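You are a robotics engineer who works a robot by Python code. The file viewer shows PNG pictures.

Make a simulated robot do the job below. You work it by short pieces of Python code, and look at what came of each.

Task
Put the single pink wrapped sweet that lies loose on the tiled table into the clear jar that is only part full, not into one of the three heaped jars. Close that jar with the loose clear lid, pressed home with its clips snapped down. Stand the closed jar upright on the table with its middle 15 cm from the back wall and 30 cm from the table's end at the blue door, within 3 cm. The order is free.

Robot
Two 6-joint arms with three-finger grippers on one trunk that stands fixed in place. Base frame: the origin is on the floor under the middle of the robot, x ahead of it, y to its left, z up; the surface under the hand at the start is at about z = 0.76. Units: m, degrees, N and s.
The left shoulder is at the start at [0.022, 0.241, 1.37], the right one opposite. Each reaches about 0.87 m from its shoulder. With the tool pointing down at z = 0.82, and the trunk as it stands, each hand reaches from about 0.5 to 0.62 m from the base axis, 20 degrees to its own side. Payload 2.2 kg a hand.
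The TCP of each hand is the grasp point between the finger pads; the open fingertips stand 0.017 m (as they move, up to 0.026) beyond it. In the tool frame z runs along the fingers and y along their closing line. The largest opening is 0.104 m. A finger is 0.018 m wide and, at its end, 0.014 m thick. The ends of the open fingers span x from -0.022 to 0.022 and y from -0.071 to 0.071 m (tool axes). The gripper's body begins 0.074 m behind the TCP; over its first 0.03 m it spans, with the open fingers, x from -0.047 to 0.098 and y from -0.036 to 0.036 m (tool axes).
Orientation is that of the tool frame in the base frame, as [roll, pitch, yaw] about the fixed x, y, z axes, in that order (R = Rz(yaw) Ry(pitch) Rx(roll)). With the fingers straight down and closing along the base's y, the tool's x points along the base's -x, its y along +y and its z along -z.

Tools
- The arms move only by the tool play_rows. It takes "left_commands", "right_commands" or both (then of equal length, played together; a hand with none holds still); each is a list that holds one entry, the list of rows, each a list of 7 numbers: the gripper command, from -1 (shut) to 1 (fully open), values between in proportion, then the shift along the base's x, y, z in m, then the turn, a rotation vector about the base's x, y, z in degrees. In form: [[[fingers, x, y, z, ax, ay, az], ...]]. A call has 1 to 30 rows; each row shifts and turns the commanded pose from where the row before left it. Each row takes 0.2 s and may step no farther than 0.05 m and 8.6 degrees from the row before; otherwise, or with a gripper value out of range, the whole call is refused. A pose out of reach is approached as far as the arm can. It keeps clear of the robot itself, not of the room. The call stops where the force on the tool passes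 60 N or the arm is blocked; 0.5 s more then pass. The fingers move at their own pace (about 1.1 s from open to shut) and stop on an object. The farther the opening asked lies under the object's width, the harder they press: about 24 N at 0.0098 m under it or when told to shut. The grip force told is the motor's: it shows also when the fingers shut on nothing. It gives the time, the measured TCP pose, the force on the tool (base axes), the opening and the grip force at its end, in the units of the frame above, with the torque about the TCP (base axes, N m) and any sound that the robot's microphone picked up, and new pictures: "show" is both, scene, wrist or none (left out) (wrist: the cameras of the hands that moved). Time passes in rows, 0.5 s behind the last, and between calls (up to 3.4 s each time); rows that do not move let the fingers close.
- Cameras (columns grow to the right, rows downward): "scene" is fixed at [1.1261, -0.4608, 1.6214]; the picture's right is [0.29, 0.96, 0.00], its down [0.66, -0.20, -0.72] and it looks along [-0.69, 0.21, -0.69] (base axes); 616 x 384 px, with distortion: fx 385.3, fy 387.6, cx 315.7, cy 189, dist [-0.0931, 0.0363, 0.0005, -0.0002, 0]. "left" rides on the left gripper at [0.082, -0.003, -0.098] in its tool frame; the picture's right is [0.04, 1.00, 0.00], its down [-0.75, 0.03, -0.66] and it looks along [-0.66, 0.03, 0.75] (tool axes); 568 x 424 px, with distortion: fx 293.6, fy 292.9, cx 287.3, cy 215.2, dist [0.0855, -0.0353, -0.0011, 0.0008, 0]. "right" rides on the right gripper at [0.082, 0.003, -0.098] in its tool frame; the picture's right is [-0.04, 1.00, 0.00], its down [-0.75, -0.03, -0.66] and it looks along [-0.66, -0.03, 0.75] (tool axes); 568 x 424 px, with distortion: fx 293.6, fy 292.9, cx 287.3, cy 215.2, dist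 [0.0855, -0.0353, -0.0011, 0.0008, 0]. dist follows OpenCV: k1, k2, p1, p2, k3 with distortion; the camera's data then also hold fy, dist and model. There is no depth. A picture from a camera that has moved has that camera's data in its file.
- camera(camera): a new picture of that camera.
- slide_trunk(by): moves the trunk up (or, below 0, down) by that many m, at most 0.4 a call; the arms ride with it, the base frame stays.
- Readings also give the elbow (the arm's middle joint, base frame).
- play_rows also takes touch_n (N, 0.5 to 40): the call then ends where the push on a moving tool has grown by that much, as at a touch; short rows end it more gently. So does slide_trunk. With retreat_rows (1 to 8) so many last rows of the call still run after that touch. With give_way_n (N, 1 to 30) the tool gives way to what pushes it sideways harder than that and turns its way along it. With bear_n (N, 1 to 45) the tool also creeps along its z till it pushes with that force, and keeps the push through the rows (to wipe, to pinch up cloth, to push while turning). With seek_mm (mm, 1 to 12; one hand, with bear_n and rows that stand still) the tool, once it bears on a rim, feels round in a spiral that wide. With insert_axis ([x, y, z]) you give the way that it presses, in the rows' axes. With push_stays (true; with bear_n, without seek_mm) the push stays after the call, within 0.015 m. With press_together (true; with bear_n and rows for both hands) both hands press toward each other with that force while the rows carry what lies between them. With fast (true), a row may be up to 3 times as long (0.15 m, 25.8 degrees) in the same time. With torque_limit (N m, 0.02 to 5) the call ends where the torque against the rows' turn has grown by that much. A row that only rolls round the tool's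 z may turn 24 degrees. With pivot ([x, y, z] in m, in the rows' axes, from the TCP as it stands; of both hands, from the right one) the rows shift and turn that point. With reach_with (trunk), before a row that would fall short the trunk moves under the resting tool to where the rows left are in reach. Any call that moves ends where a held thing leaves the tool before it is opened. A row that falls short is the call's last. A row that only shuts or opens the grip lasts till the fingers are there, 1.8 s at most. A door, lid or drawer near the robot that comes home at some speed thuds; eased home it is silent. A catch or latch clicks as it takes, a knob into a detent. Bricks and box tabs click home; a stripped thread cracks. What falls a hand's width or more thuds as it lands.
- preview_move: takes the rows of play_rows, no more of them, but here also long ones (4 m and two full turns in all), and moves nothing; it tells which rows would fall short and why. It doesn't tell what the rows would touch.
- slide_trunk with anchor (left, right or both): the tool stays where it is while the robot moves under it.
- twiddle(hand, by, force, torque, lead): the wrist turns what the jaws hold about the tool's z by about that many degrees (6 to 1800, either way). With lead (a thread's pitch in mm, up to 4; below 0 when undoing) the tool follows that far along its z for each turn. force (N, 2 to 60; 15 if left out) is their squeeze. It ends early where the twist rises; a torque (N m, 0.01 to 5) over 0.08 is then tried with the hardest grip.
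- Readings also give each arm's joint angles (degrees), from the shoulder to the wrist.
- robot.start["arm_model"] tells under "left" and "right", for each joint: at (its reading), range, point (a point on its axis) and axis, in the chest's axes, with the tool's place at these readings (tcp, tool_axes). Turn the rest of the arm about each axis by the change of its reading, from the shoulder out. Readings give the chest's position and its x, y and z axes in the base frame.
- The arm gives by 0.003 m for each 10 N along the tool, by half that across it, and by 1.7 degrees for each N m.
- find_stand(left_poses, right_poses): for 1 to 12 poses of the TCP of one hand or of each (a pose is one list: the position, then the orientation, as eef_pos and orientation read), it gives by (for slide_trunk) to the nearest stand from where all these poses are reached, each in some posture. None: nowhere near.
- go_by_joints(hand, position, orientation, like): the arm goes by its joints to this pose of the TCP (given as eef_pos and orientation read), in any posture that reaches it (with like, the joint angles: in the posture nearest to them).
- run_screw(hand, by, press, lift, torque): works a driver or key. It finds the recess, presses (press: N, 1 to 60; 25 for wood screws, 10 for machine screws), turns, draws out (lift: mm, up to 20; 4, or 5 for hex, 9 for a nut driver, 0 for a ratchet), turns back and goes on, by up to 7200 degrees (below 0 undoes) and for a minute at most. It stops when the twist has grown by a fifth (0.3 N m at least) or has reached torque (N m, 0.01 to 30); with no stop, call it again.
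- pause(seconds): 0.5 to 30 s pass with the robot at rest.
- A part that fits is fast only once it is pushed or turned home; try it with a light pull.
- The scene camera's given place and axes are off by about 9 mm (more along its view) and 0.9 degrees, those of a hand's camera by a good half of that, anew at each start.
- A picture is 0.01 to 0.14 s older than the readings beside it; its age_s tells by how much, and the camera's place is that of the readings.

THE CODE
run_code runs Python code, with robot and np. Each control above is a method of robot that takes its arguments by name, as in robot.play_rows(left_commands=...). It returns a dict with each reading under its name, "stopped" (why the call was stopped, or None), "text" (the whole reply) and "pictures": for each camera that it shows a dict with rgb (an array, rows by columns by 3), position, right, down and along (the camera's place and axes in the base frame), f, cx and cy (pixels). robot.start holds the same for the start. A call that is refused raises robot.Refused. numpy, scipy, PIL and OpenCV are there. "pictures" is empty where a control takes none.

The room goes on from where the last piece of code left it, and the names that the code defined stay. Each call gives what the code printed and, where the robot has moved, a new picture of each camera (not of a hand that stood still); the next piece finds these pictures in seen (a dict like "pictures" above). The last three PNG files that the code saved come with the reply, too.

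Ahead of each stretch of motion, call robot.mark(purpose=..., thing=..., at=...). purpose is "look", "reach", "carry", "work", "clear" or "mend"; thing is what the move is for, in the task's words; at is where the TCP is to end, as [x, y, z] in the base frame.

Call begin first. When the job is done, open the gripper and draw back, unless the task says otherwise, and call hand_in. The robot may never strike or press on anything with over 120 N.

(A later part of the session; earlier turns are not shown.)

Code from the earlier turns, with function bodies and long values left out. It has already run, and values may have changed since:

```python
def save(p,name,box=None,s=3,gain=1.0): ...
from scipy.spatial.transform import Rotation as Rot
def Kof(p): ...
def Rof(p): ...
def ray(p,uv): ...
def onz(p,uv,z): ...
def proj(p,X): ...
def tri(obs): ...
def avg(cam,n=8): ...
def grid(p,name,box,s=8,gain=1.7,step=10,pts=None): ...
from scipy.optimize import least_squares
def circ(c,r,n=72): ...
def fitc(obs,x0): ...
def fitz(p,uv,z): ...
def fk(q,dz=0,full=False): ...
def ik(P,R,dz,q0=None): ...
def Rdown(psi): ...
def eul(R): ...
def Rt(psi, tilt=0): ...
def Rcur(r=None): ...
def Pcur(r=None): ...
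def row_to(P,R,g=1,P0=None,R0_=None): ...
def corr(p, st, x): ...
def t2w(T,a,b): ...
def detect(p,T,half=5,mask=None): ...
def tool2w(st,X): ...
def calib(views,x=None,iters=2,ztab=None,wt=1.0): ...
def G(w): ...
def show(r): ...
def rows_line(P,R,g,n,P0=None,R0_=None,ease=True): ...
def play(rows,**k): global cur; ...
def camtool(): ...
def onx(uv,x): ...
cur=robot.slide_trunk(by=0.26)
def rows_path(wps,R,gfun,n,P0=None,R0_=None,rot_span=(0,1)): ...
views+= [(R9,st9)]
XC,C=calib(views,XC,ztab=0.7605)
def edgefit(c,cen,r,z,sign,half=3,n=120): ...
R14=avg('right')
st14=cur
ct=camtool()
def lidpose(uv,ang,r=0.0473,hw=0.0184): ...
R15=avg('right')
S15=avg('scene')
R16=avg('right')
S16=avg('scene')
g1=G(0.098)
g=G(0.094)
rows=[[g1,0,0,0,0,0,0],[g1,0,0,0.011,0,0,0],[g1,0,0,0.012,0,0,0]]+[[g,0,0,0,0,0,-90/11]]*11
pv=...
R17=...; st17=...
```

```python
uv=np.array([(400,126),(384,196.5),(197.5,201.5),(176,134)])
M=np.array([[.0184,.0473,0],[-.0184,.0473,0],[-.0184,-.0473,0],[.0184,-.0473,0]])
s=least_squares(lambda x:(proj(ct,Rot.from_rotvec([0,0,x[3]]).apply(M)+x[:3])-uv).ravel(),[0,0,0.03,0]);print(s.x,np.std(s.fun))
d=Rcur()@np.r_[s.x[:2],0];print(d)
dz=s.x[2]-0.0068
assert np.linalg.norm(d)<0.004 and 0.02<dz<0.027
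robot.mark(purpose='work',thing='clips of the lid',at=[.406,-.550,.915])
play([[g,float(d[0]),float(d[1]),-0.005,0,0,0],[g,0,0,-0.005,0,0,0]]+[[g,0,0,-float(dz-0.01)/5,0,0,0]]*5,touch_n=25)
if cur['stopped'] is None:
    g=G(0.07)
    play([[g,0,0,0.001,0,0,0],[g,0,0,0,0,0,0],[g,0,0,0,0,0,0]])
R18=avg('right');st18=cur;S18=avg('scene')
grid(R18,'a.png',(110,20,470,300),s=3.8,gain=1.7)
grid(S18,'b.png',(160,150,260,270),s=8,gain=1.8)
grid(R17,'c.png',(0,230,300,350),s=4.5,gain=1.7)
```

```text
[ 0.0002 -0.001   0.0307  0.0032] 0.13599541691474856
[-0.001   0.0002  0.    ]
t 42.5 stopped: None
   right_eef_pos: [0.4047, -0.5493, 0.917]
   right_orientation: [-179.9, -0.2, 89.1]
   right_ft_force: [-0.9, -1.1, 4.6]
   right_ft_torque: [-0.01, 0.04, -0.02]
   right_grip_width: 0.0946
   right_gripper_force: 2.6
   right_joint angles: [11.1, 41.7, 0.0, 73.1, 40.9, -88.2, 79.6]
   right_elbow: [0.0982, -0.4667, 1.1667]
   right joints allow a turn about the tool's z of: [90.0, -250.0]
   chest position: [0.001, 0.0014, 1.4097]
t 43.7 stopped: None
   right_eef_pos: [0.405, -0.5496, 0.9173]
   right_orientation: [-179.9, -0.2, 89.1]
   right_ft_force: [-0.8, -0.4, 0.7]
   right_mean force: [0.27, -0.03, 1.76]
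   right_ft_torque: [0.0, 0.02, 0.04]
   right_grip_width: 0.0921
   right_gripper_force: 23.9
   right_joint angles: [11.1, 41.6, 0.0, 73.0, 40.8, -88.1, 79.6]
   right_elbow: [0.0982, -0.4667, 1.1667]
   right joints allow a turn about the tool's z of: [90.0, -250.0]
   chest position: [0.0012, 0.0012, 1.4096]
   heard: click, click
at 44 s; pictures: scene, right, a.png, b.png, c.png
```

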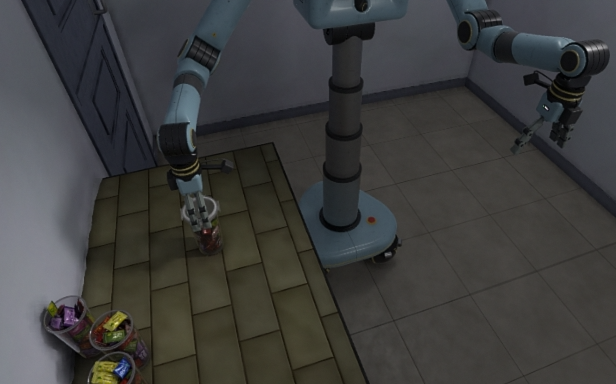

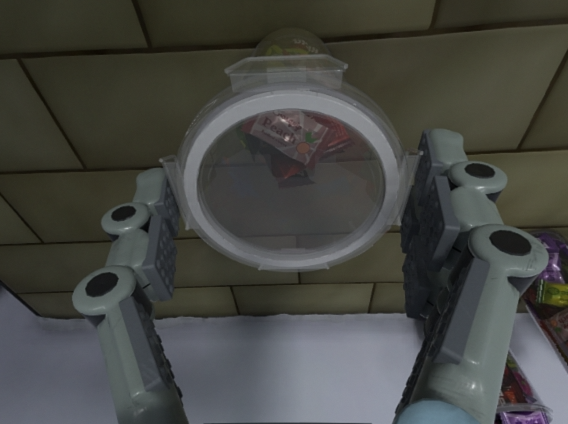

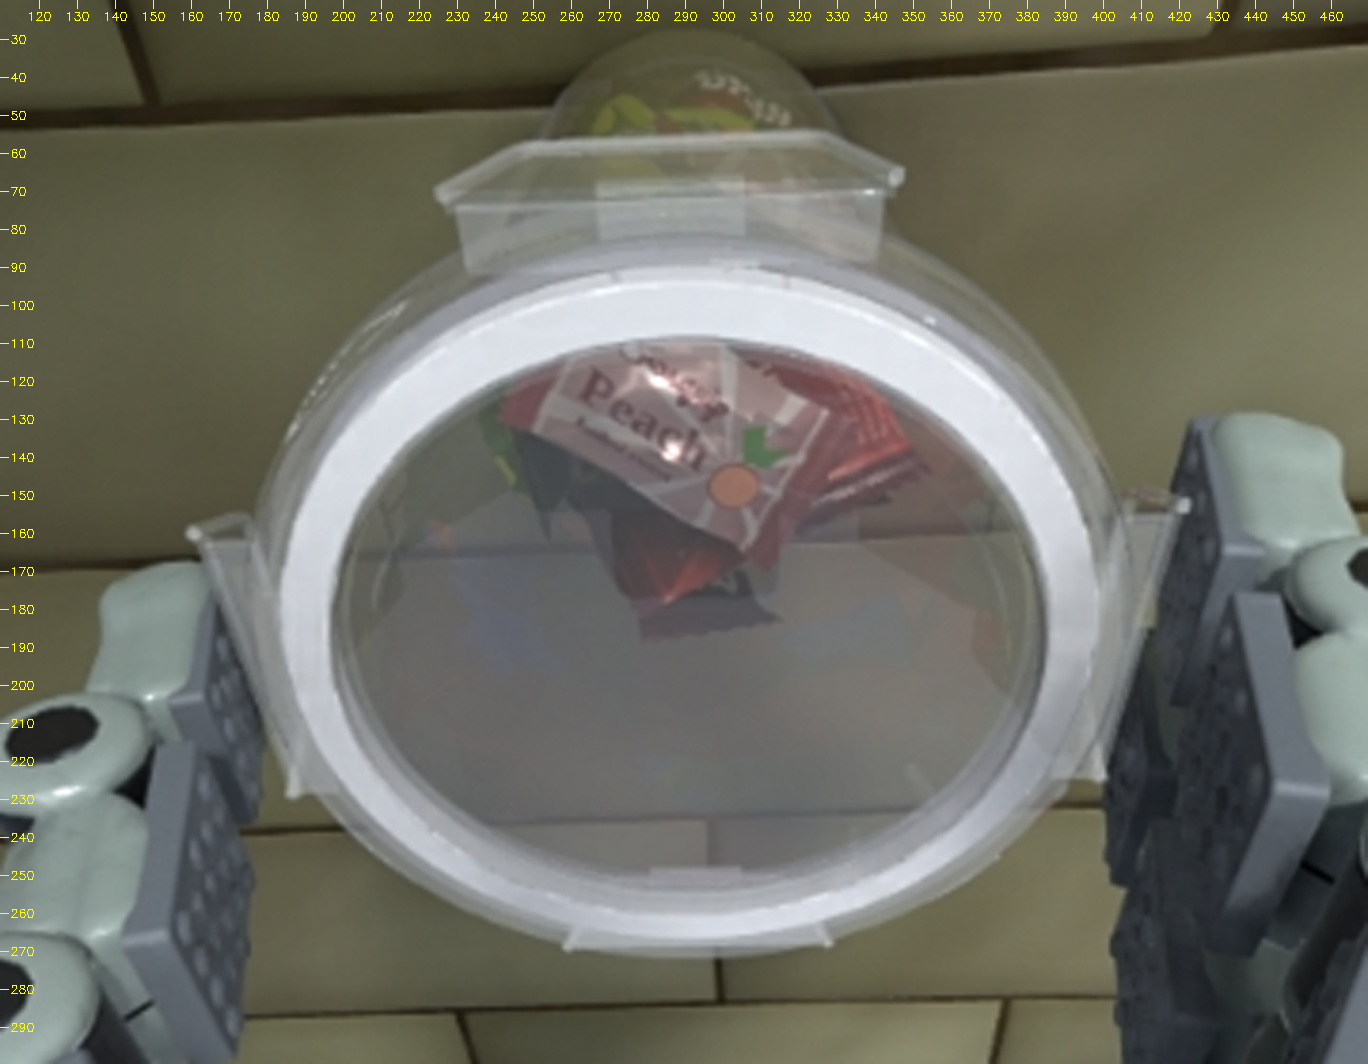

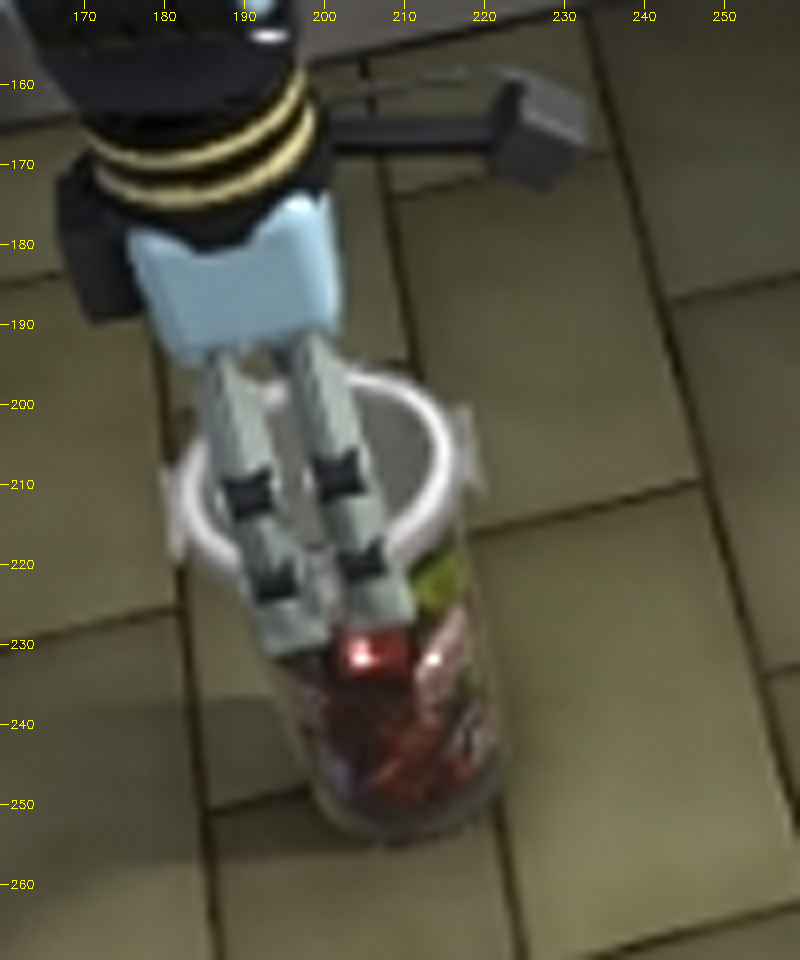

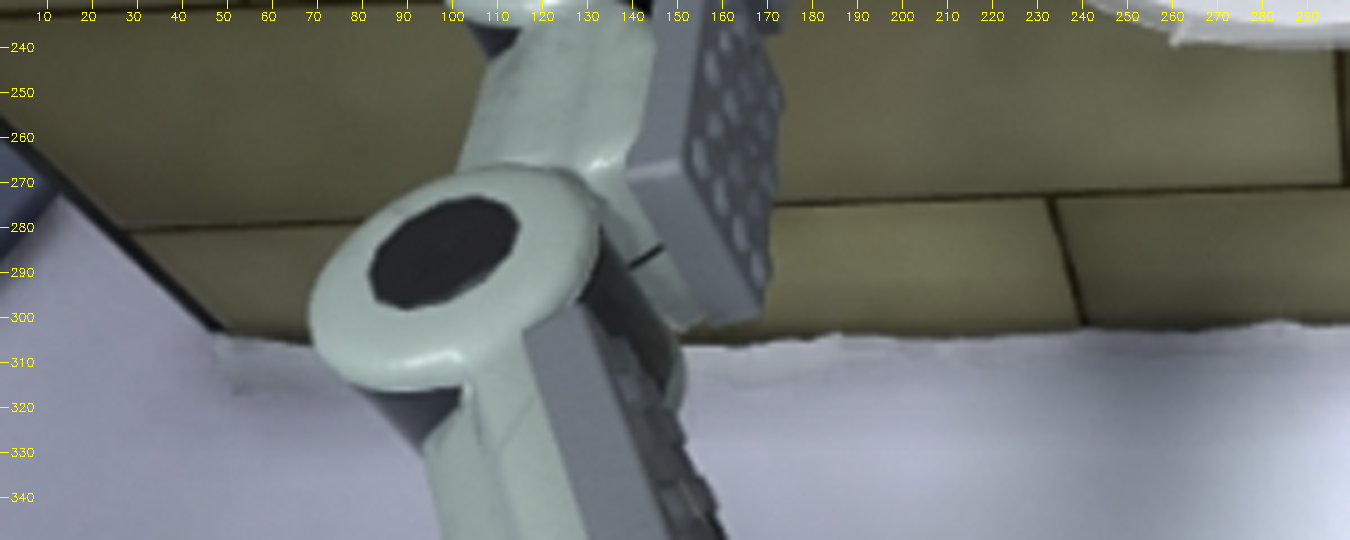

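```python
views+= [(R14,st14),(R17,st17)]
XC,C=calib(views,XC,ztab=0.7605); c17=C[-1]
print('end (hand)',onz(c17,[(0,261),(13,273),(46.5,303),(0,255.5),(51,303.5)],0.7605))
print('wall (hand)',onz(c17,[(60,305),(165,306.5),(200,304),(240,302),(284,301),(298,302)],0.7605))
print('end (scene)',onz(C[0],[(102.3,178),(148,168.3),(205,156.3),(272.8,141.8)],0.7605))
print('wall (scene)',onz(C[0],[(94.8,200),(88.5,238),(88,248),(85,270),(81,295)],0.7605))
print('top of plaster bead',tri([(C[0],(94.5,178.3)),(c17,(52,316.5))]))
```

```text
[(470, 0.27), (469, 0.29), (313, 0.32), (226, 0.3), (98, 0.26), (267, 0.27), (212, 0.37), (215, 0.47), (152, 0.31), (61, 0.42), (275, 0.38), (141, 0.28), (12, 0.52)]
[-0.8677  0.2829 -1.0023  0.1957 -0.9205 -1.0606 -0.3687 -1.5374 -0.2144
 -0.723  -0.2473 -0.6975]
sd [0.0004 0.0003 0.0006 0.0008 0.0008 0.0016 0.0028 0.0042 0.0035 0.0045
 0.0035 0.0019 0.0006 0.0004 0.0004 0.0015 0.0001 0.0001 0.0005]
mount [-0.0061 -0.0012  0.0098  0.01   -0.0058  0.0049] scene [-0.0027 -0.0034 -0.006  -0.0144 -0.0016 -0.0155] table [ 0.76    0.5032 -0.5242 -0.002   0.0981  0.0999] h 0.059964094866713745
end (hand) [[-0.0024 -0.7713  0.7605]
 [-0.0024 -0.7976  0.7605]
 [-0.0012 -0.8745  0.7605]
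 [ 0.0054 -0.7604  0.7605]
 [ 0.0048 -0.8764  0.7605]]
wall (hand) [[ 0.0162 -0.8816  0.7605]
 [ 0.1787 -0.8983  0.7605]
 [ 0.2372 -0.895   0.7605]
 [ 0.3032 -0.8932  0.7605]
 [ 0.3749 -0.8941  0.7605]
 [ 0.3974 -0.8979  0.7605]]
end (scene) [[-0.0015 -0.8753  0.7605]
 [-0.0004 -0.7212  0.7605]
 [ 0.0006 -0.5232  0.7605]
 [-0.001  -0.2759  0.7605]]
wall (scene) [[ 0.1028 -0.891   0.7605]
 [ 0.2639 -0.8955  0.7605]
 [ 0.3026 -0.8933  0.7605]
 [ 0.3802 -0.8943  0.7605]
 [ 0.4593 -0.897   0.7605]]
top of plaster bead (array([ 0.0015, -0.8973,  0.7701]), [np.float64(0.001201682835696755), np.float64(0.001201682835696659)])
at 44 s; pictures: none, as the robot has not moved
```

```python
GOAL=np.array([0.299,-0.748])
robot.mark(purpose='carry',thing='closed jar',at=[.299,-.748,.917])
play([[g,0,0,0.003,0,0,0],[g,0,0,0.006,0,0,0],[g,0,0,0.007,0,0,0],[g,0,0,0.005,0,0,0]])
R19=avg('right');st19=cur;S19=avg('scene')
grid(R19,'a.png',(110,10,470,300),s=3.5,gain=1.7)
grid(S19,'b.png',(160,150,260,270),s=8,gain=1.8)
```

```text
t 44.8 stopped: None
   right_eef_pos: [0.4038, -0.5497, 0.9376]
   right_orientation: [-179.9, -0.2, 89.1]
   right_ft_force: [0.0, 0.0, -1.7]
   right_ft_torque: [-0.04, -0.04, -0.01]
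   right_grip_width: 0.0921
   right_gripper_force: 23.8
   right_joint angles: [10.3, 43.7, 0.0, 76.6, 42.9, -90.4, 81.6]
   right_elbow: [0.0931, -0.4773, 1.1715]
   right joints allow a turn about the tool's z of: [90.0, -250.0]
   chest position: [0.0012, 0.0009, 1.4096]
at 45 s; pictures: scene, right, a.png, b.png
```

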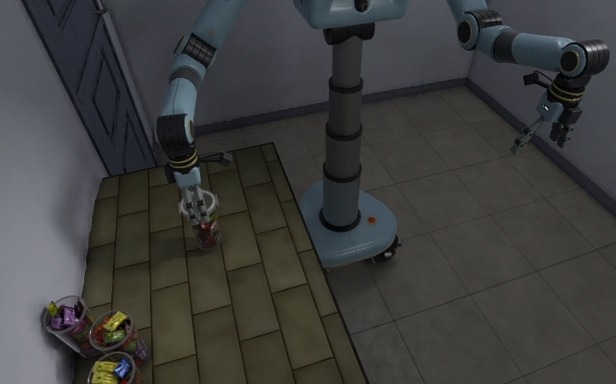

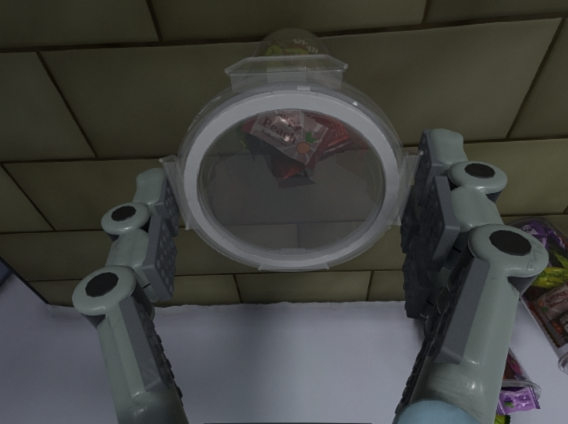

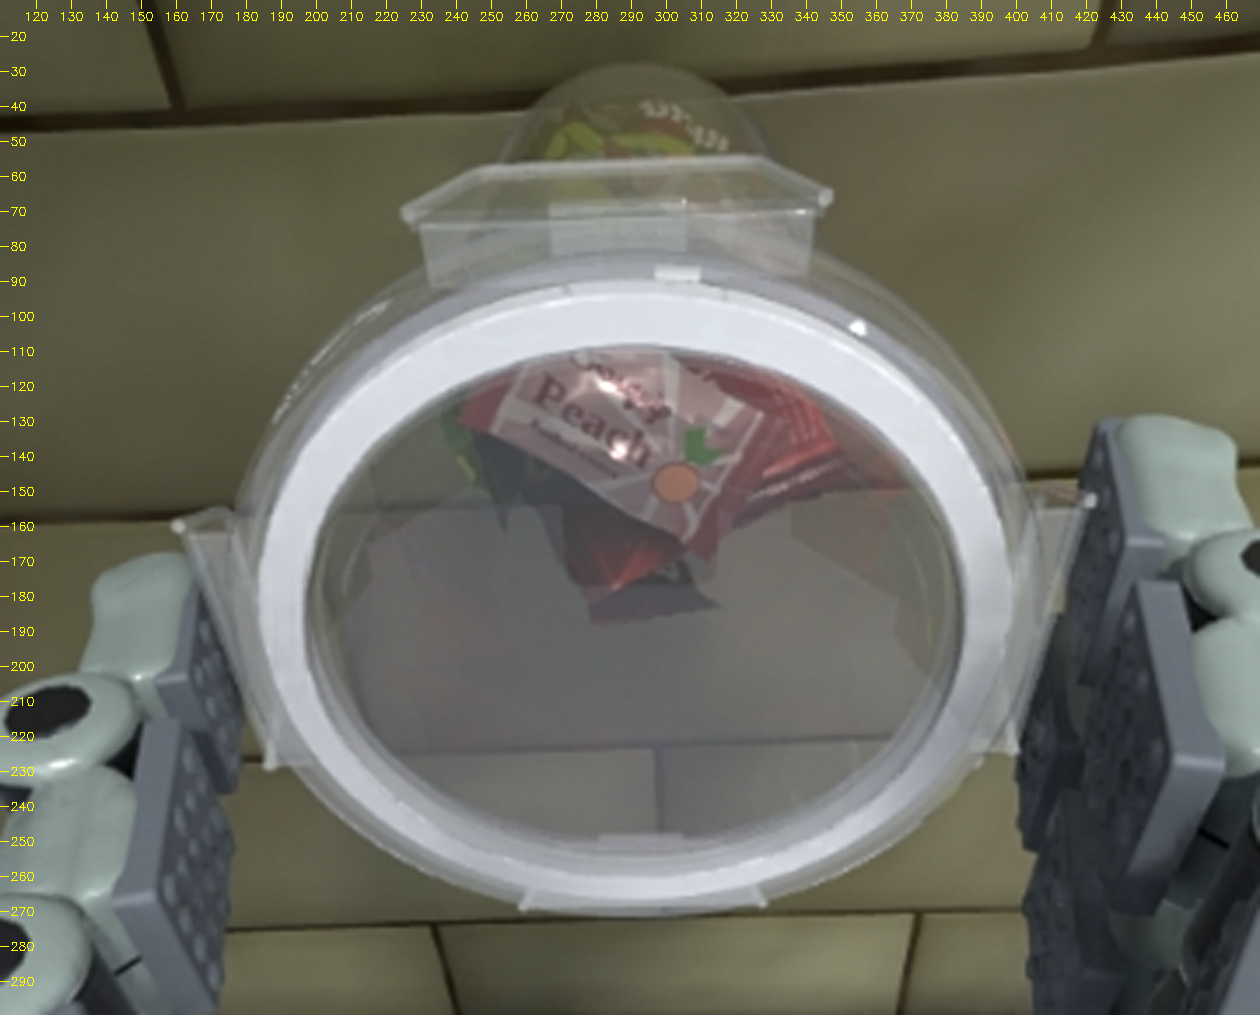

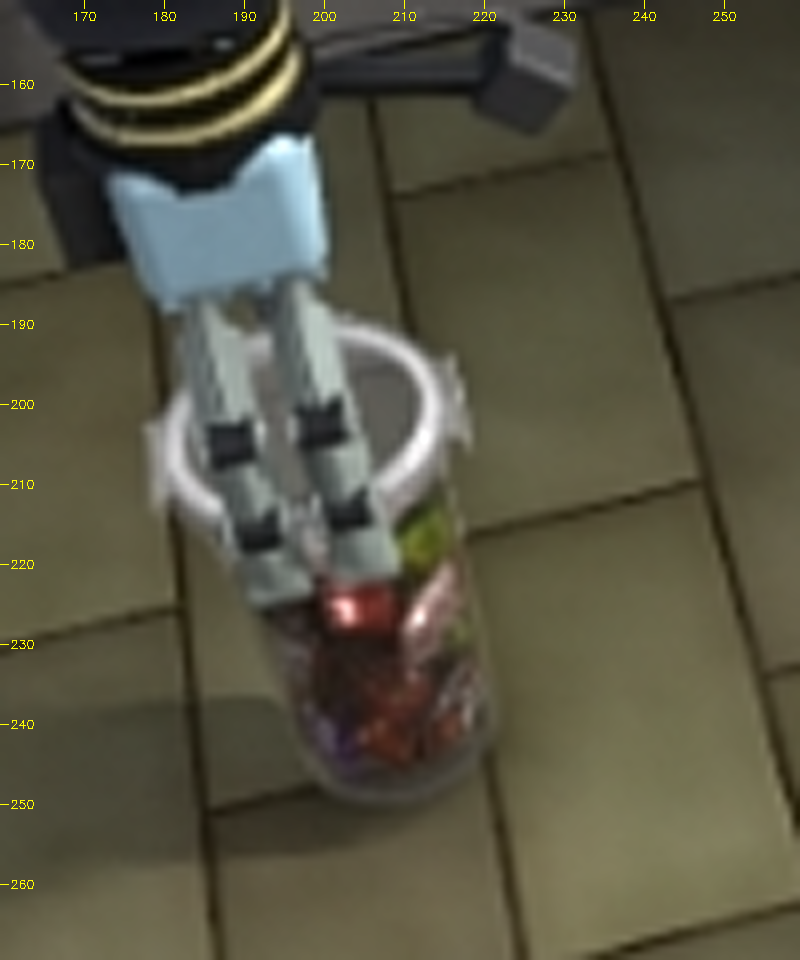

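```python
P0_=np.array([.4045,-.5497,.9376])
rows,Q=rows_path([[.325,-.699,.936],[*GOAL,.926]],Rcur(),lambda s,q:g,11,P0=P0_)
down=[[g,0,0,-0.003,0,0,0]]*2+[[g,0,0,-0.0015,0,0,0]]*6
pv=robot.preview_move(right_commands=[rows+down])['text'];print(pv)
if 'every row' in pv:
    robot.mark(purpose='carry',thing='closed jar',at=[.299,-.748,.917])
    play(rows)
    if cur['stopped'] is None and cur['right_grip_width']>0.088:
        play(down,touch_n=3)
    R20=avg('right');st20=cur;S20=avg('scene')
    grid(S20,'b.png',(80,130,190,260),s=8,gain=1.8)
```

```text
every row is in reach
t 47.5 stopped: None
   right_eef_pos: [0.2999, -0.7489, 0.9248]
   right_orientation: [-179.9, -0.2, 89.1]
   right_ft_force: [-0.2, -0.8, -1.7]
   right_ft_torque: [0.02, -0.01, 0.0]
   right_grip_width: 0.0921
   right_gripper_force: 23.4
   right_joint angles: [11.8, 57.6, 0.0, 41.6, 59.0, -75.1, 50.0]
   right_elbow: [0.0838, -0.5335, 1.237]
   right joints allow a turn about the tool's z of: [120.0, -220.0]
   chest position: [0.0015, -0.0008, 1.4115]
t 49.2 stopped: stopped in row 6 (right hand): the force on the tool changed by as much as was asked; the commanded pose now lies on the row's line, as far along as the tool got
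   right_eef_pos: [0.3008, -0.7479, 0.9168]
   right_orientation: [-179.9, -0.2, 89.1]
   right_ft_force: [-0.1, 0.4, -1.4]
   right_ft_torque: [0.06, 0.01, -0.01]
   right_grip_width: 0.0921
   right_gripper_force: 23.7
   right_joint angles: [13.6, 56.4, 0.0, 39.1, 57.4, -74.3, 48.6]
   right_elbow: [0.0946, -0.5288, 1.233]
   right joints allow a turn about the tool's z of: [120.0, -220.0]
   chest position: [0.0015, -0.0007, 1.4115]
   stopped in row 6 (right hand): the force on the tool changed by as much as was asked; the commanded pose now lies on the row's line, as far along as the tool got
at 49 s; pictures: scene, right, b.png
```

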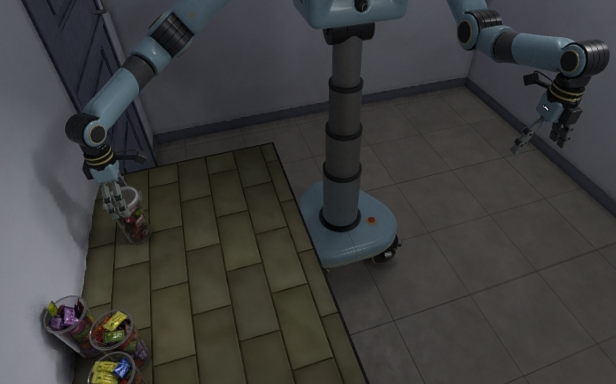

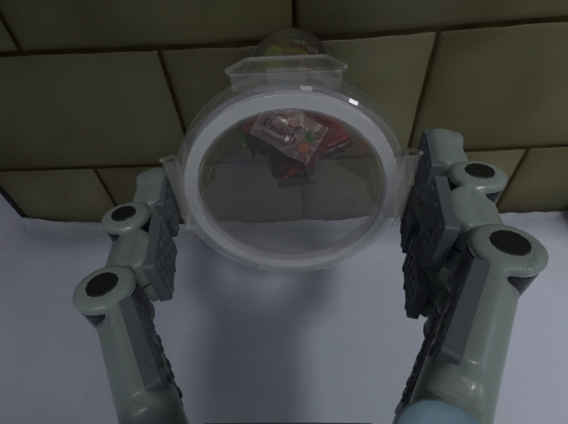

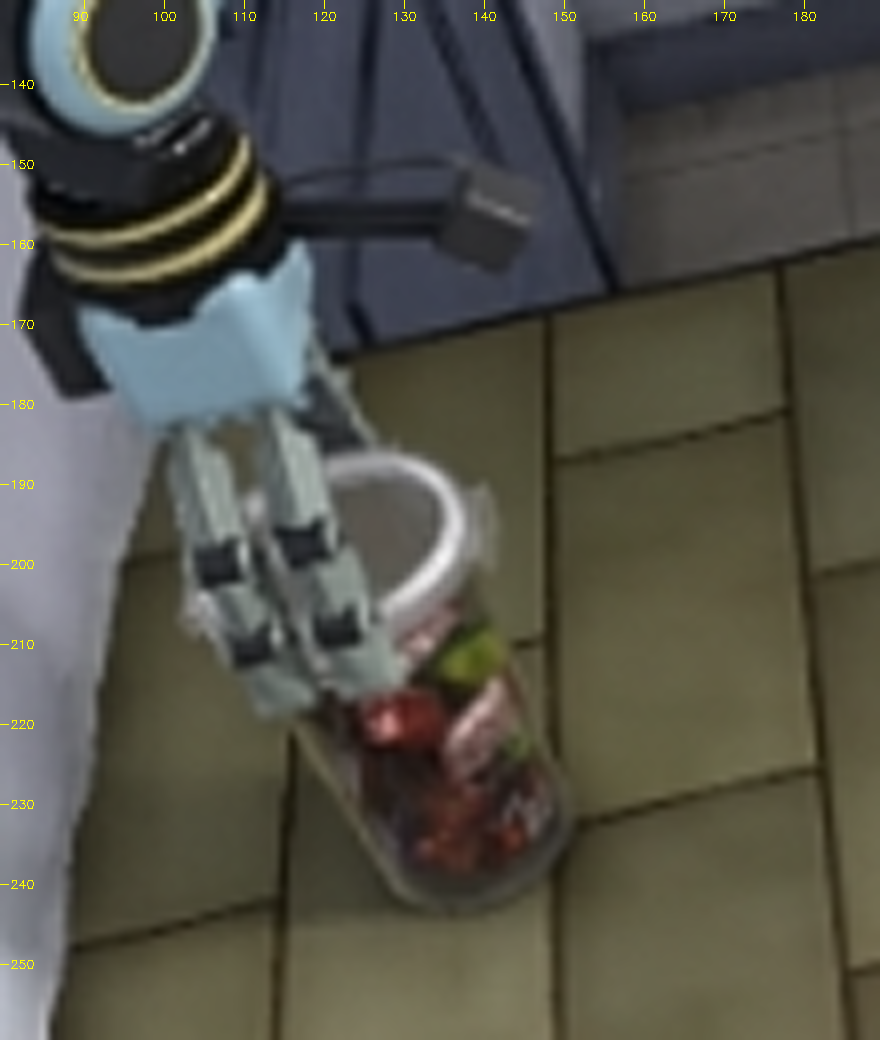

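```python
c20=corr(R20,st20,XC[:6])
e=onz(c20,[(0,192),(22,217)],.7605);w=onz(c20,[(70,221),(100,222),(520,212),(560,211)],.7605);print(e,w)
rows=[[1,0,0,-0.0008,0,0,0],[1,0,0,0,0,0,0]]
up,Q=rows_path([[.3005,-.748,.955],[.315,-.735,1.0],[.36,-.68,1.04]],Rcur(),lambda s,q:1,8,P0=np.array([.3005,-.748,.916]))
pv=robot.preview_move(right_commands=[rows+up])['text'];print(pv)
if 'every row' in pv and abs(Pcur()[0]-e[:,0].mean()-.3)<.01 and abs(Pcur()[1]-w[:,1].mean()-.15)<.012:
    robot.mark(purpose='clear',thing='closed jar',at=[.36,-.68,1.04])
    play(rows+[[1,0,0,0,0,0,0]])
    R21=avg('right');st21=cur
    if cur['right_grip_width']>0.1:
        play(up)
    R22=avg('right');st22=cur;S22=avg('scene')
    grid(R21,'a.png',(110,10,470,300),s=3.5,gain=1.9)
    grid(R22,'b.png',(100,30,330,260),s=5,gain=2)
    grid(S22,'c.png',(80,150,190,260),s=9,gain=1.8)
```

```text
[[-0.0025 -0.8421  0.7605]
 [-0.0026 -0.8761  0.7605]] [[ 0.0451 -0.8842  0.7605]
 [ 0.0766 -0.8872  0.7605]
 [ 0.5298 -0.8938  0.7605]
 [ 0.5682 -0.8944  0.7605]]
every row is in reach
t 50.1 stopped: None
   right_eef_pos: [0.2995, -0.747, 0.9152]
   right_orientation: [-179.9, -0.2, 89.1]
   right_ft_force: [-0.3, 0.0, -0.1]
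   right_mean force: [0.27, -0.1, 0.13]
   right_ft_torque: [0.01, -0.02, -0.01]
   right_grip_width: 0.1042
   right_gripper_force: 0.2
   right_joint angles: [13.5, 56.4, 0.0, 39.0, 57.4, -74.2, 48.5]
   right_elbow: [0.0944, -0.5286, 1.2305]
   right joints allow a turn about the tool's z of: [120.0, -220.0]
   chest position: [0.0015, -0.0006, 1.4116]
t 52.2 stopped: None
   right_eef_pos: [0.3592, -0.6799, 1.0399]
   right_orientation: [-179.8, -0.2, 89.1]
   right_ft_force: [0.6, -0.2, -0.2]
   right_ft_torque: [0.05, 0.02, -0.01]
   right_grip_width: 0.1042
   right_gripper_force: 0.1
   right_joint angles: [7.1, 65.9, 0.0, 69.8, 65.0, -88.5, 72.5]
   right_elbow: [0.0657, -0.5563, 1.272]
   right joints allow a turn about the tool's z of: [100.0, -240.0]
   chest position: [0.0014, -0.0005, 1.4115]
at 52 s; pictures: scene, right, a.png, b.png, c.png
```

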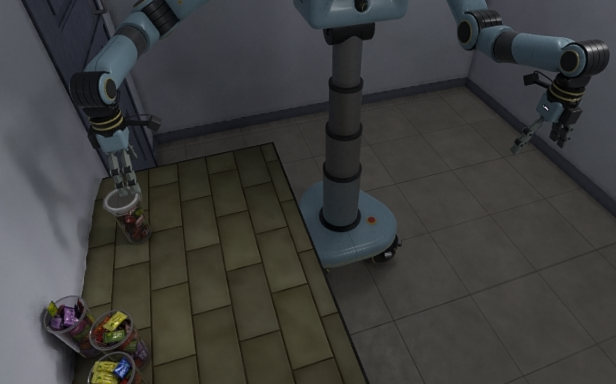

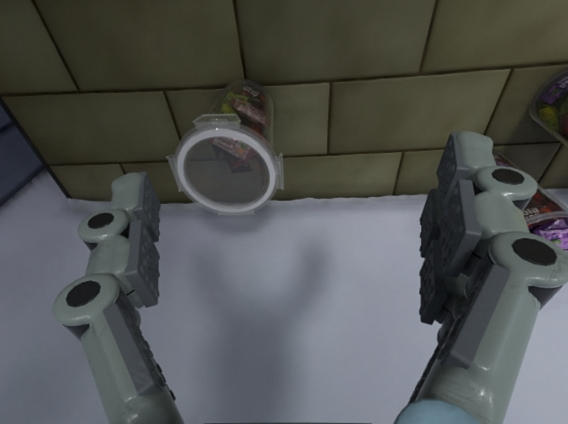

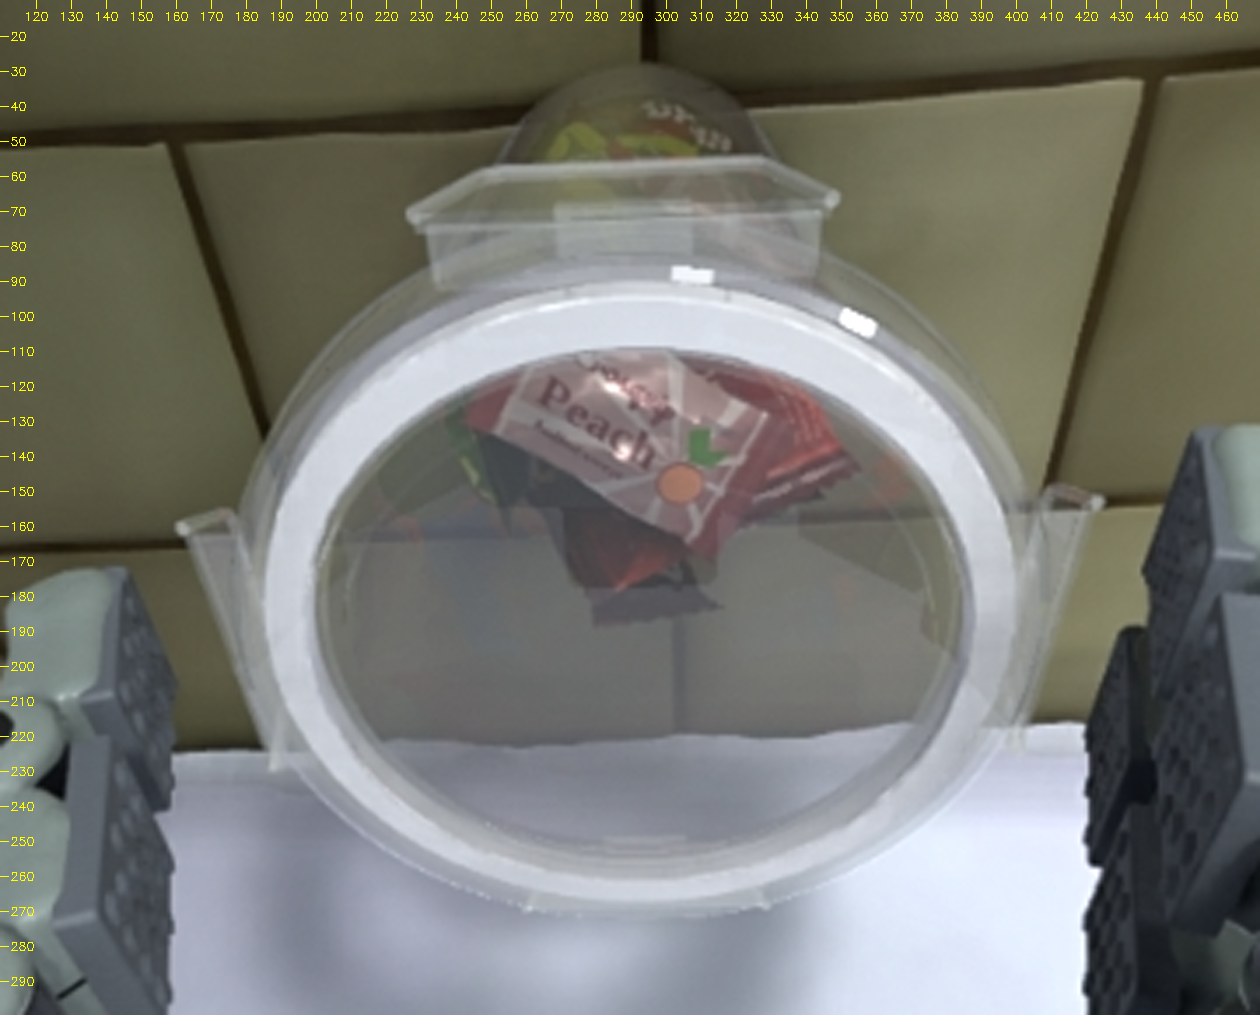

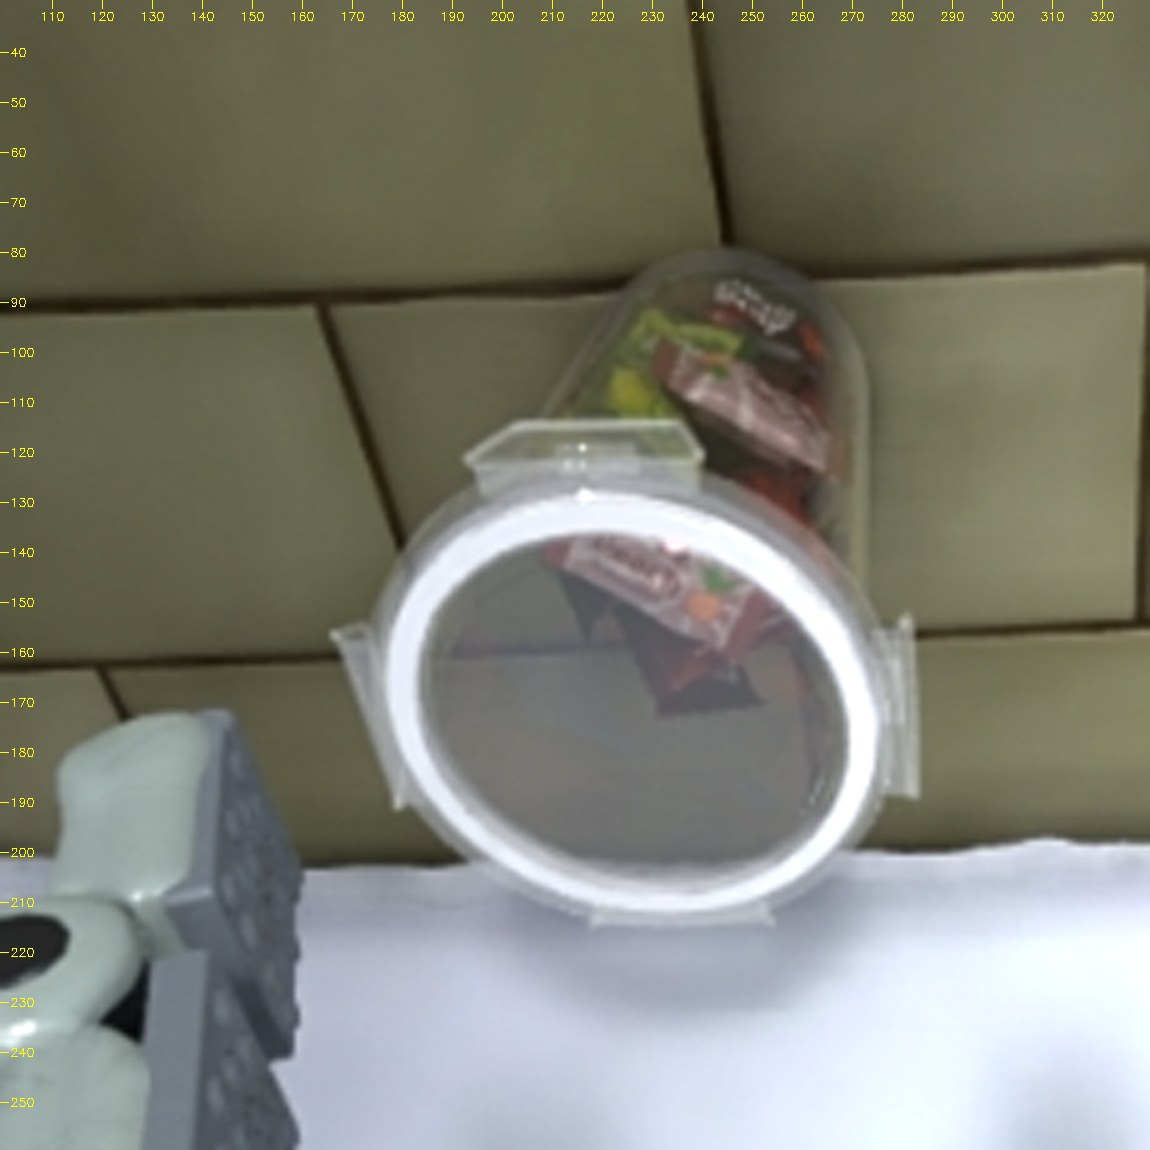

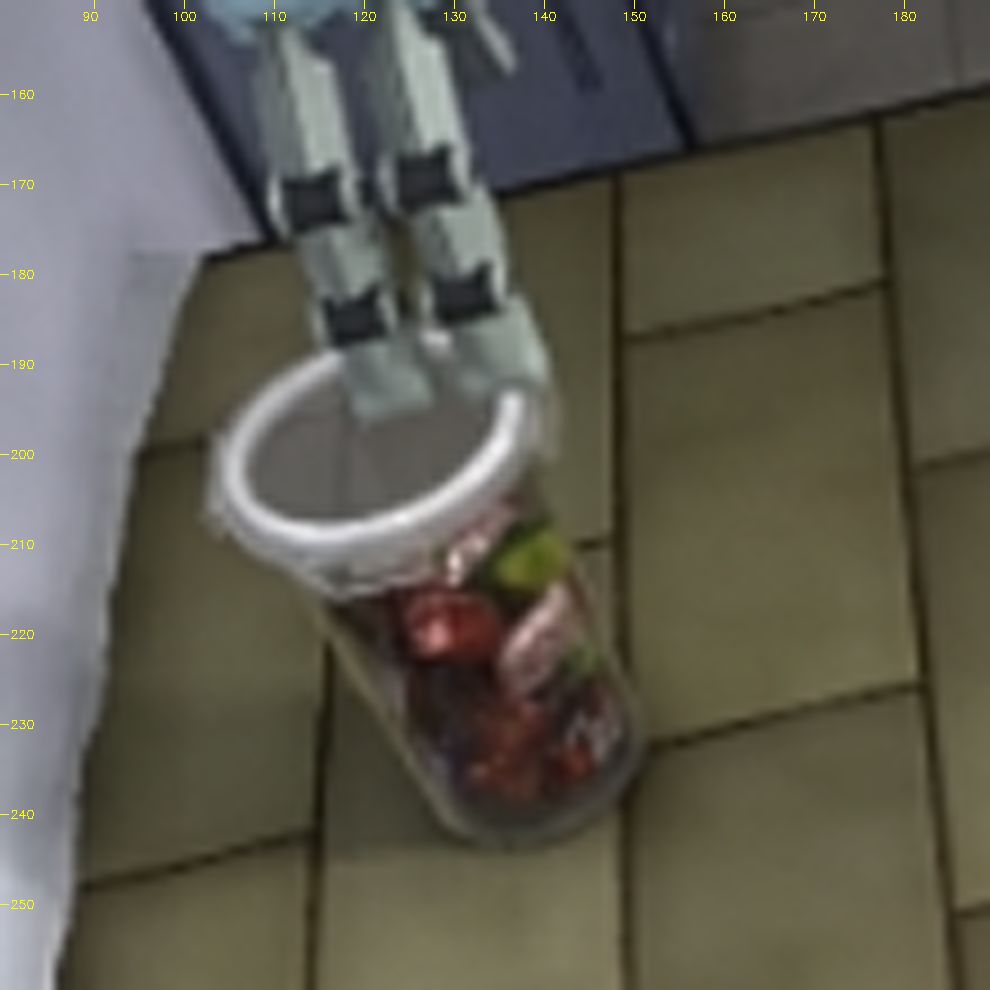

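```python
c22=corr(R22,st22,XC[:6])
j,_=fitz(c22,[(176.7,165),(187,139),(218,128),(255,139),(275.5,175),(264,203),(234,212),(195,199)],0.911)
e=onz(c22,[(0,103),(67,197)],.7605)[:,0].mean();w=onz(c22,[(165,203),(280,200),(310,197.5),(400,195)],.7605)[:,1].mean()
print(j,'from end',j[0]-e,'from wall',j[1]-w)
print('scene',fitz(C[0],[(105.5,202),(109,194),(116,189.3),(136.5,195),(131,203.5),(116,209),(108,206.5)],0.911))
```

```text
[ 0.298  -0.7455  0.0431] from end 0.2999832646896015 from wall 0.14706163844643005
scene (array([ 0.2961, -0.7467,  0.0408]), np.float64(0.0005131722784323326))
at 52 s; pictures: none, as the robot has not moved
```

Request:
hand_in()

```text
Handed in.
```

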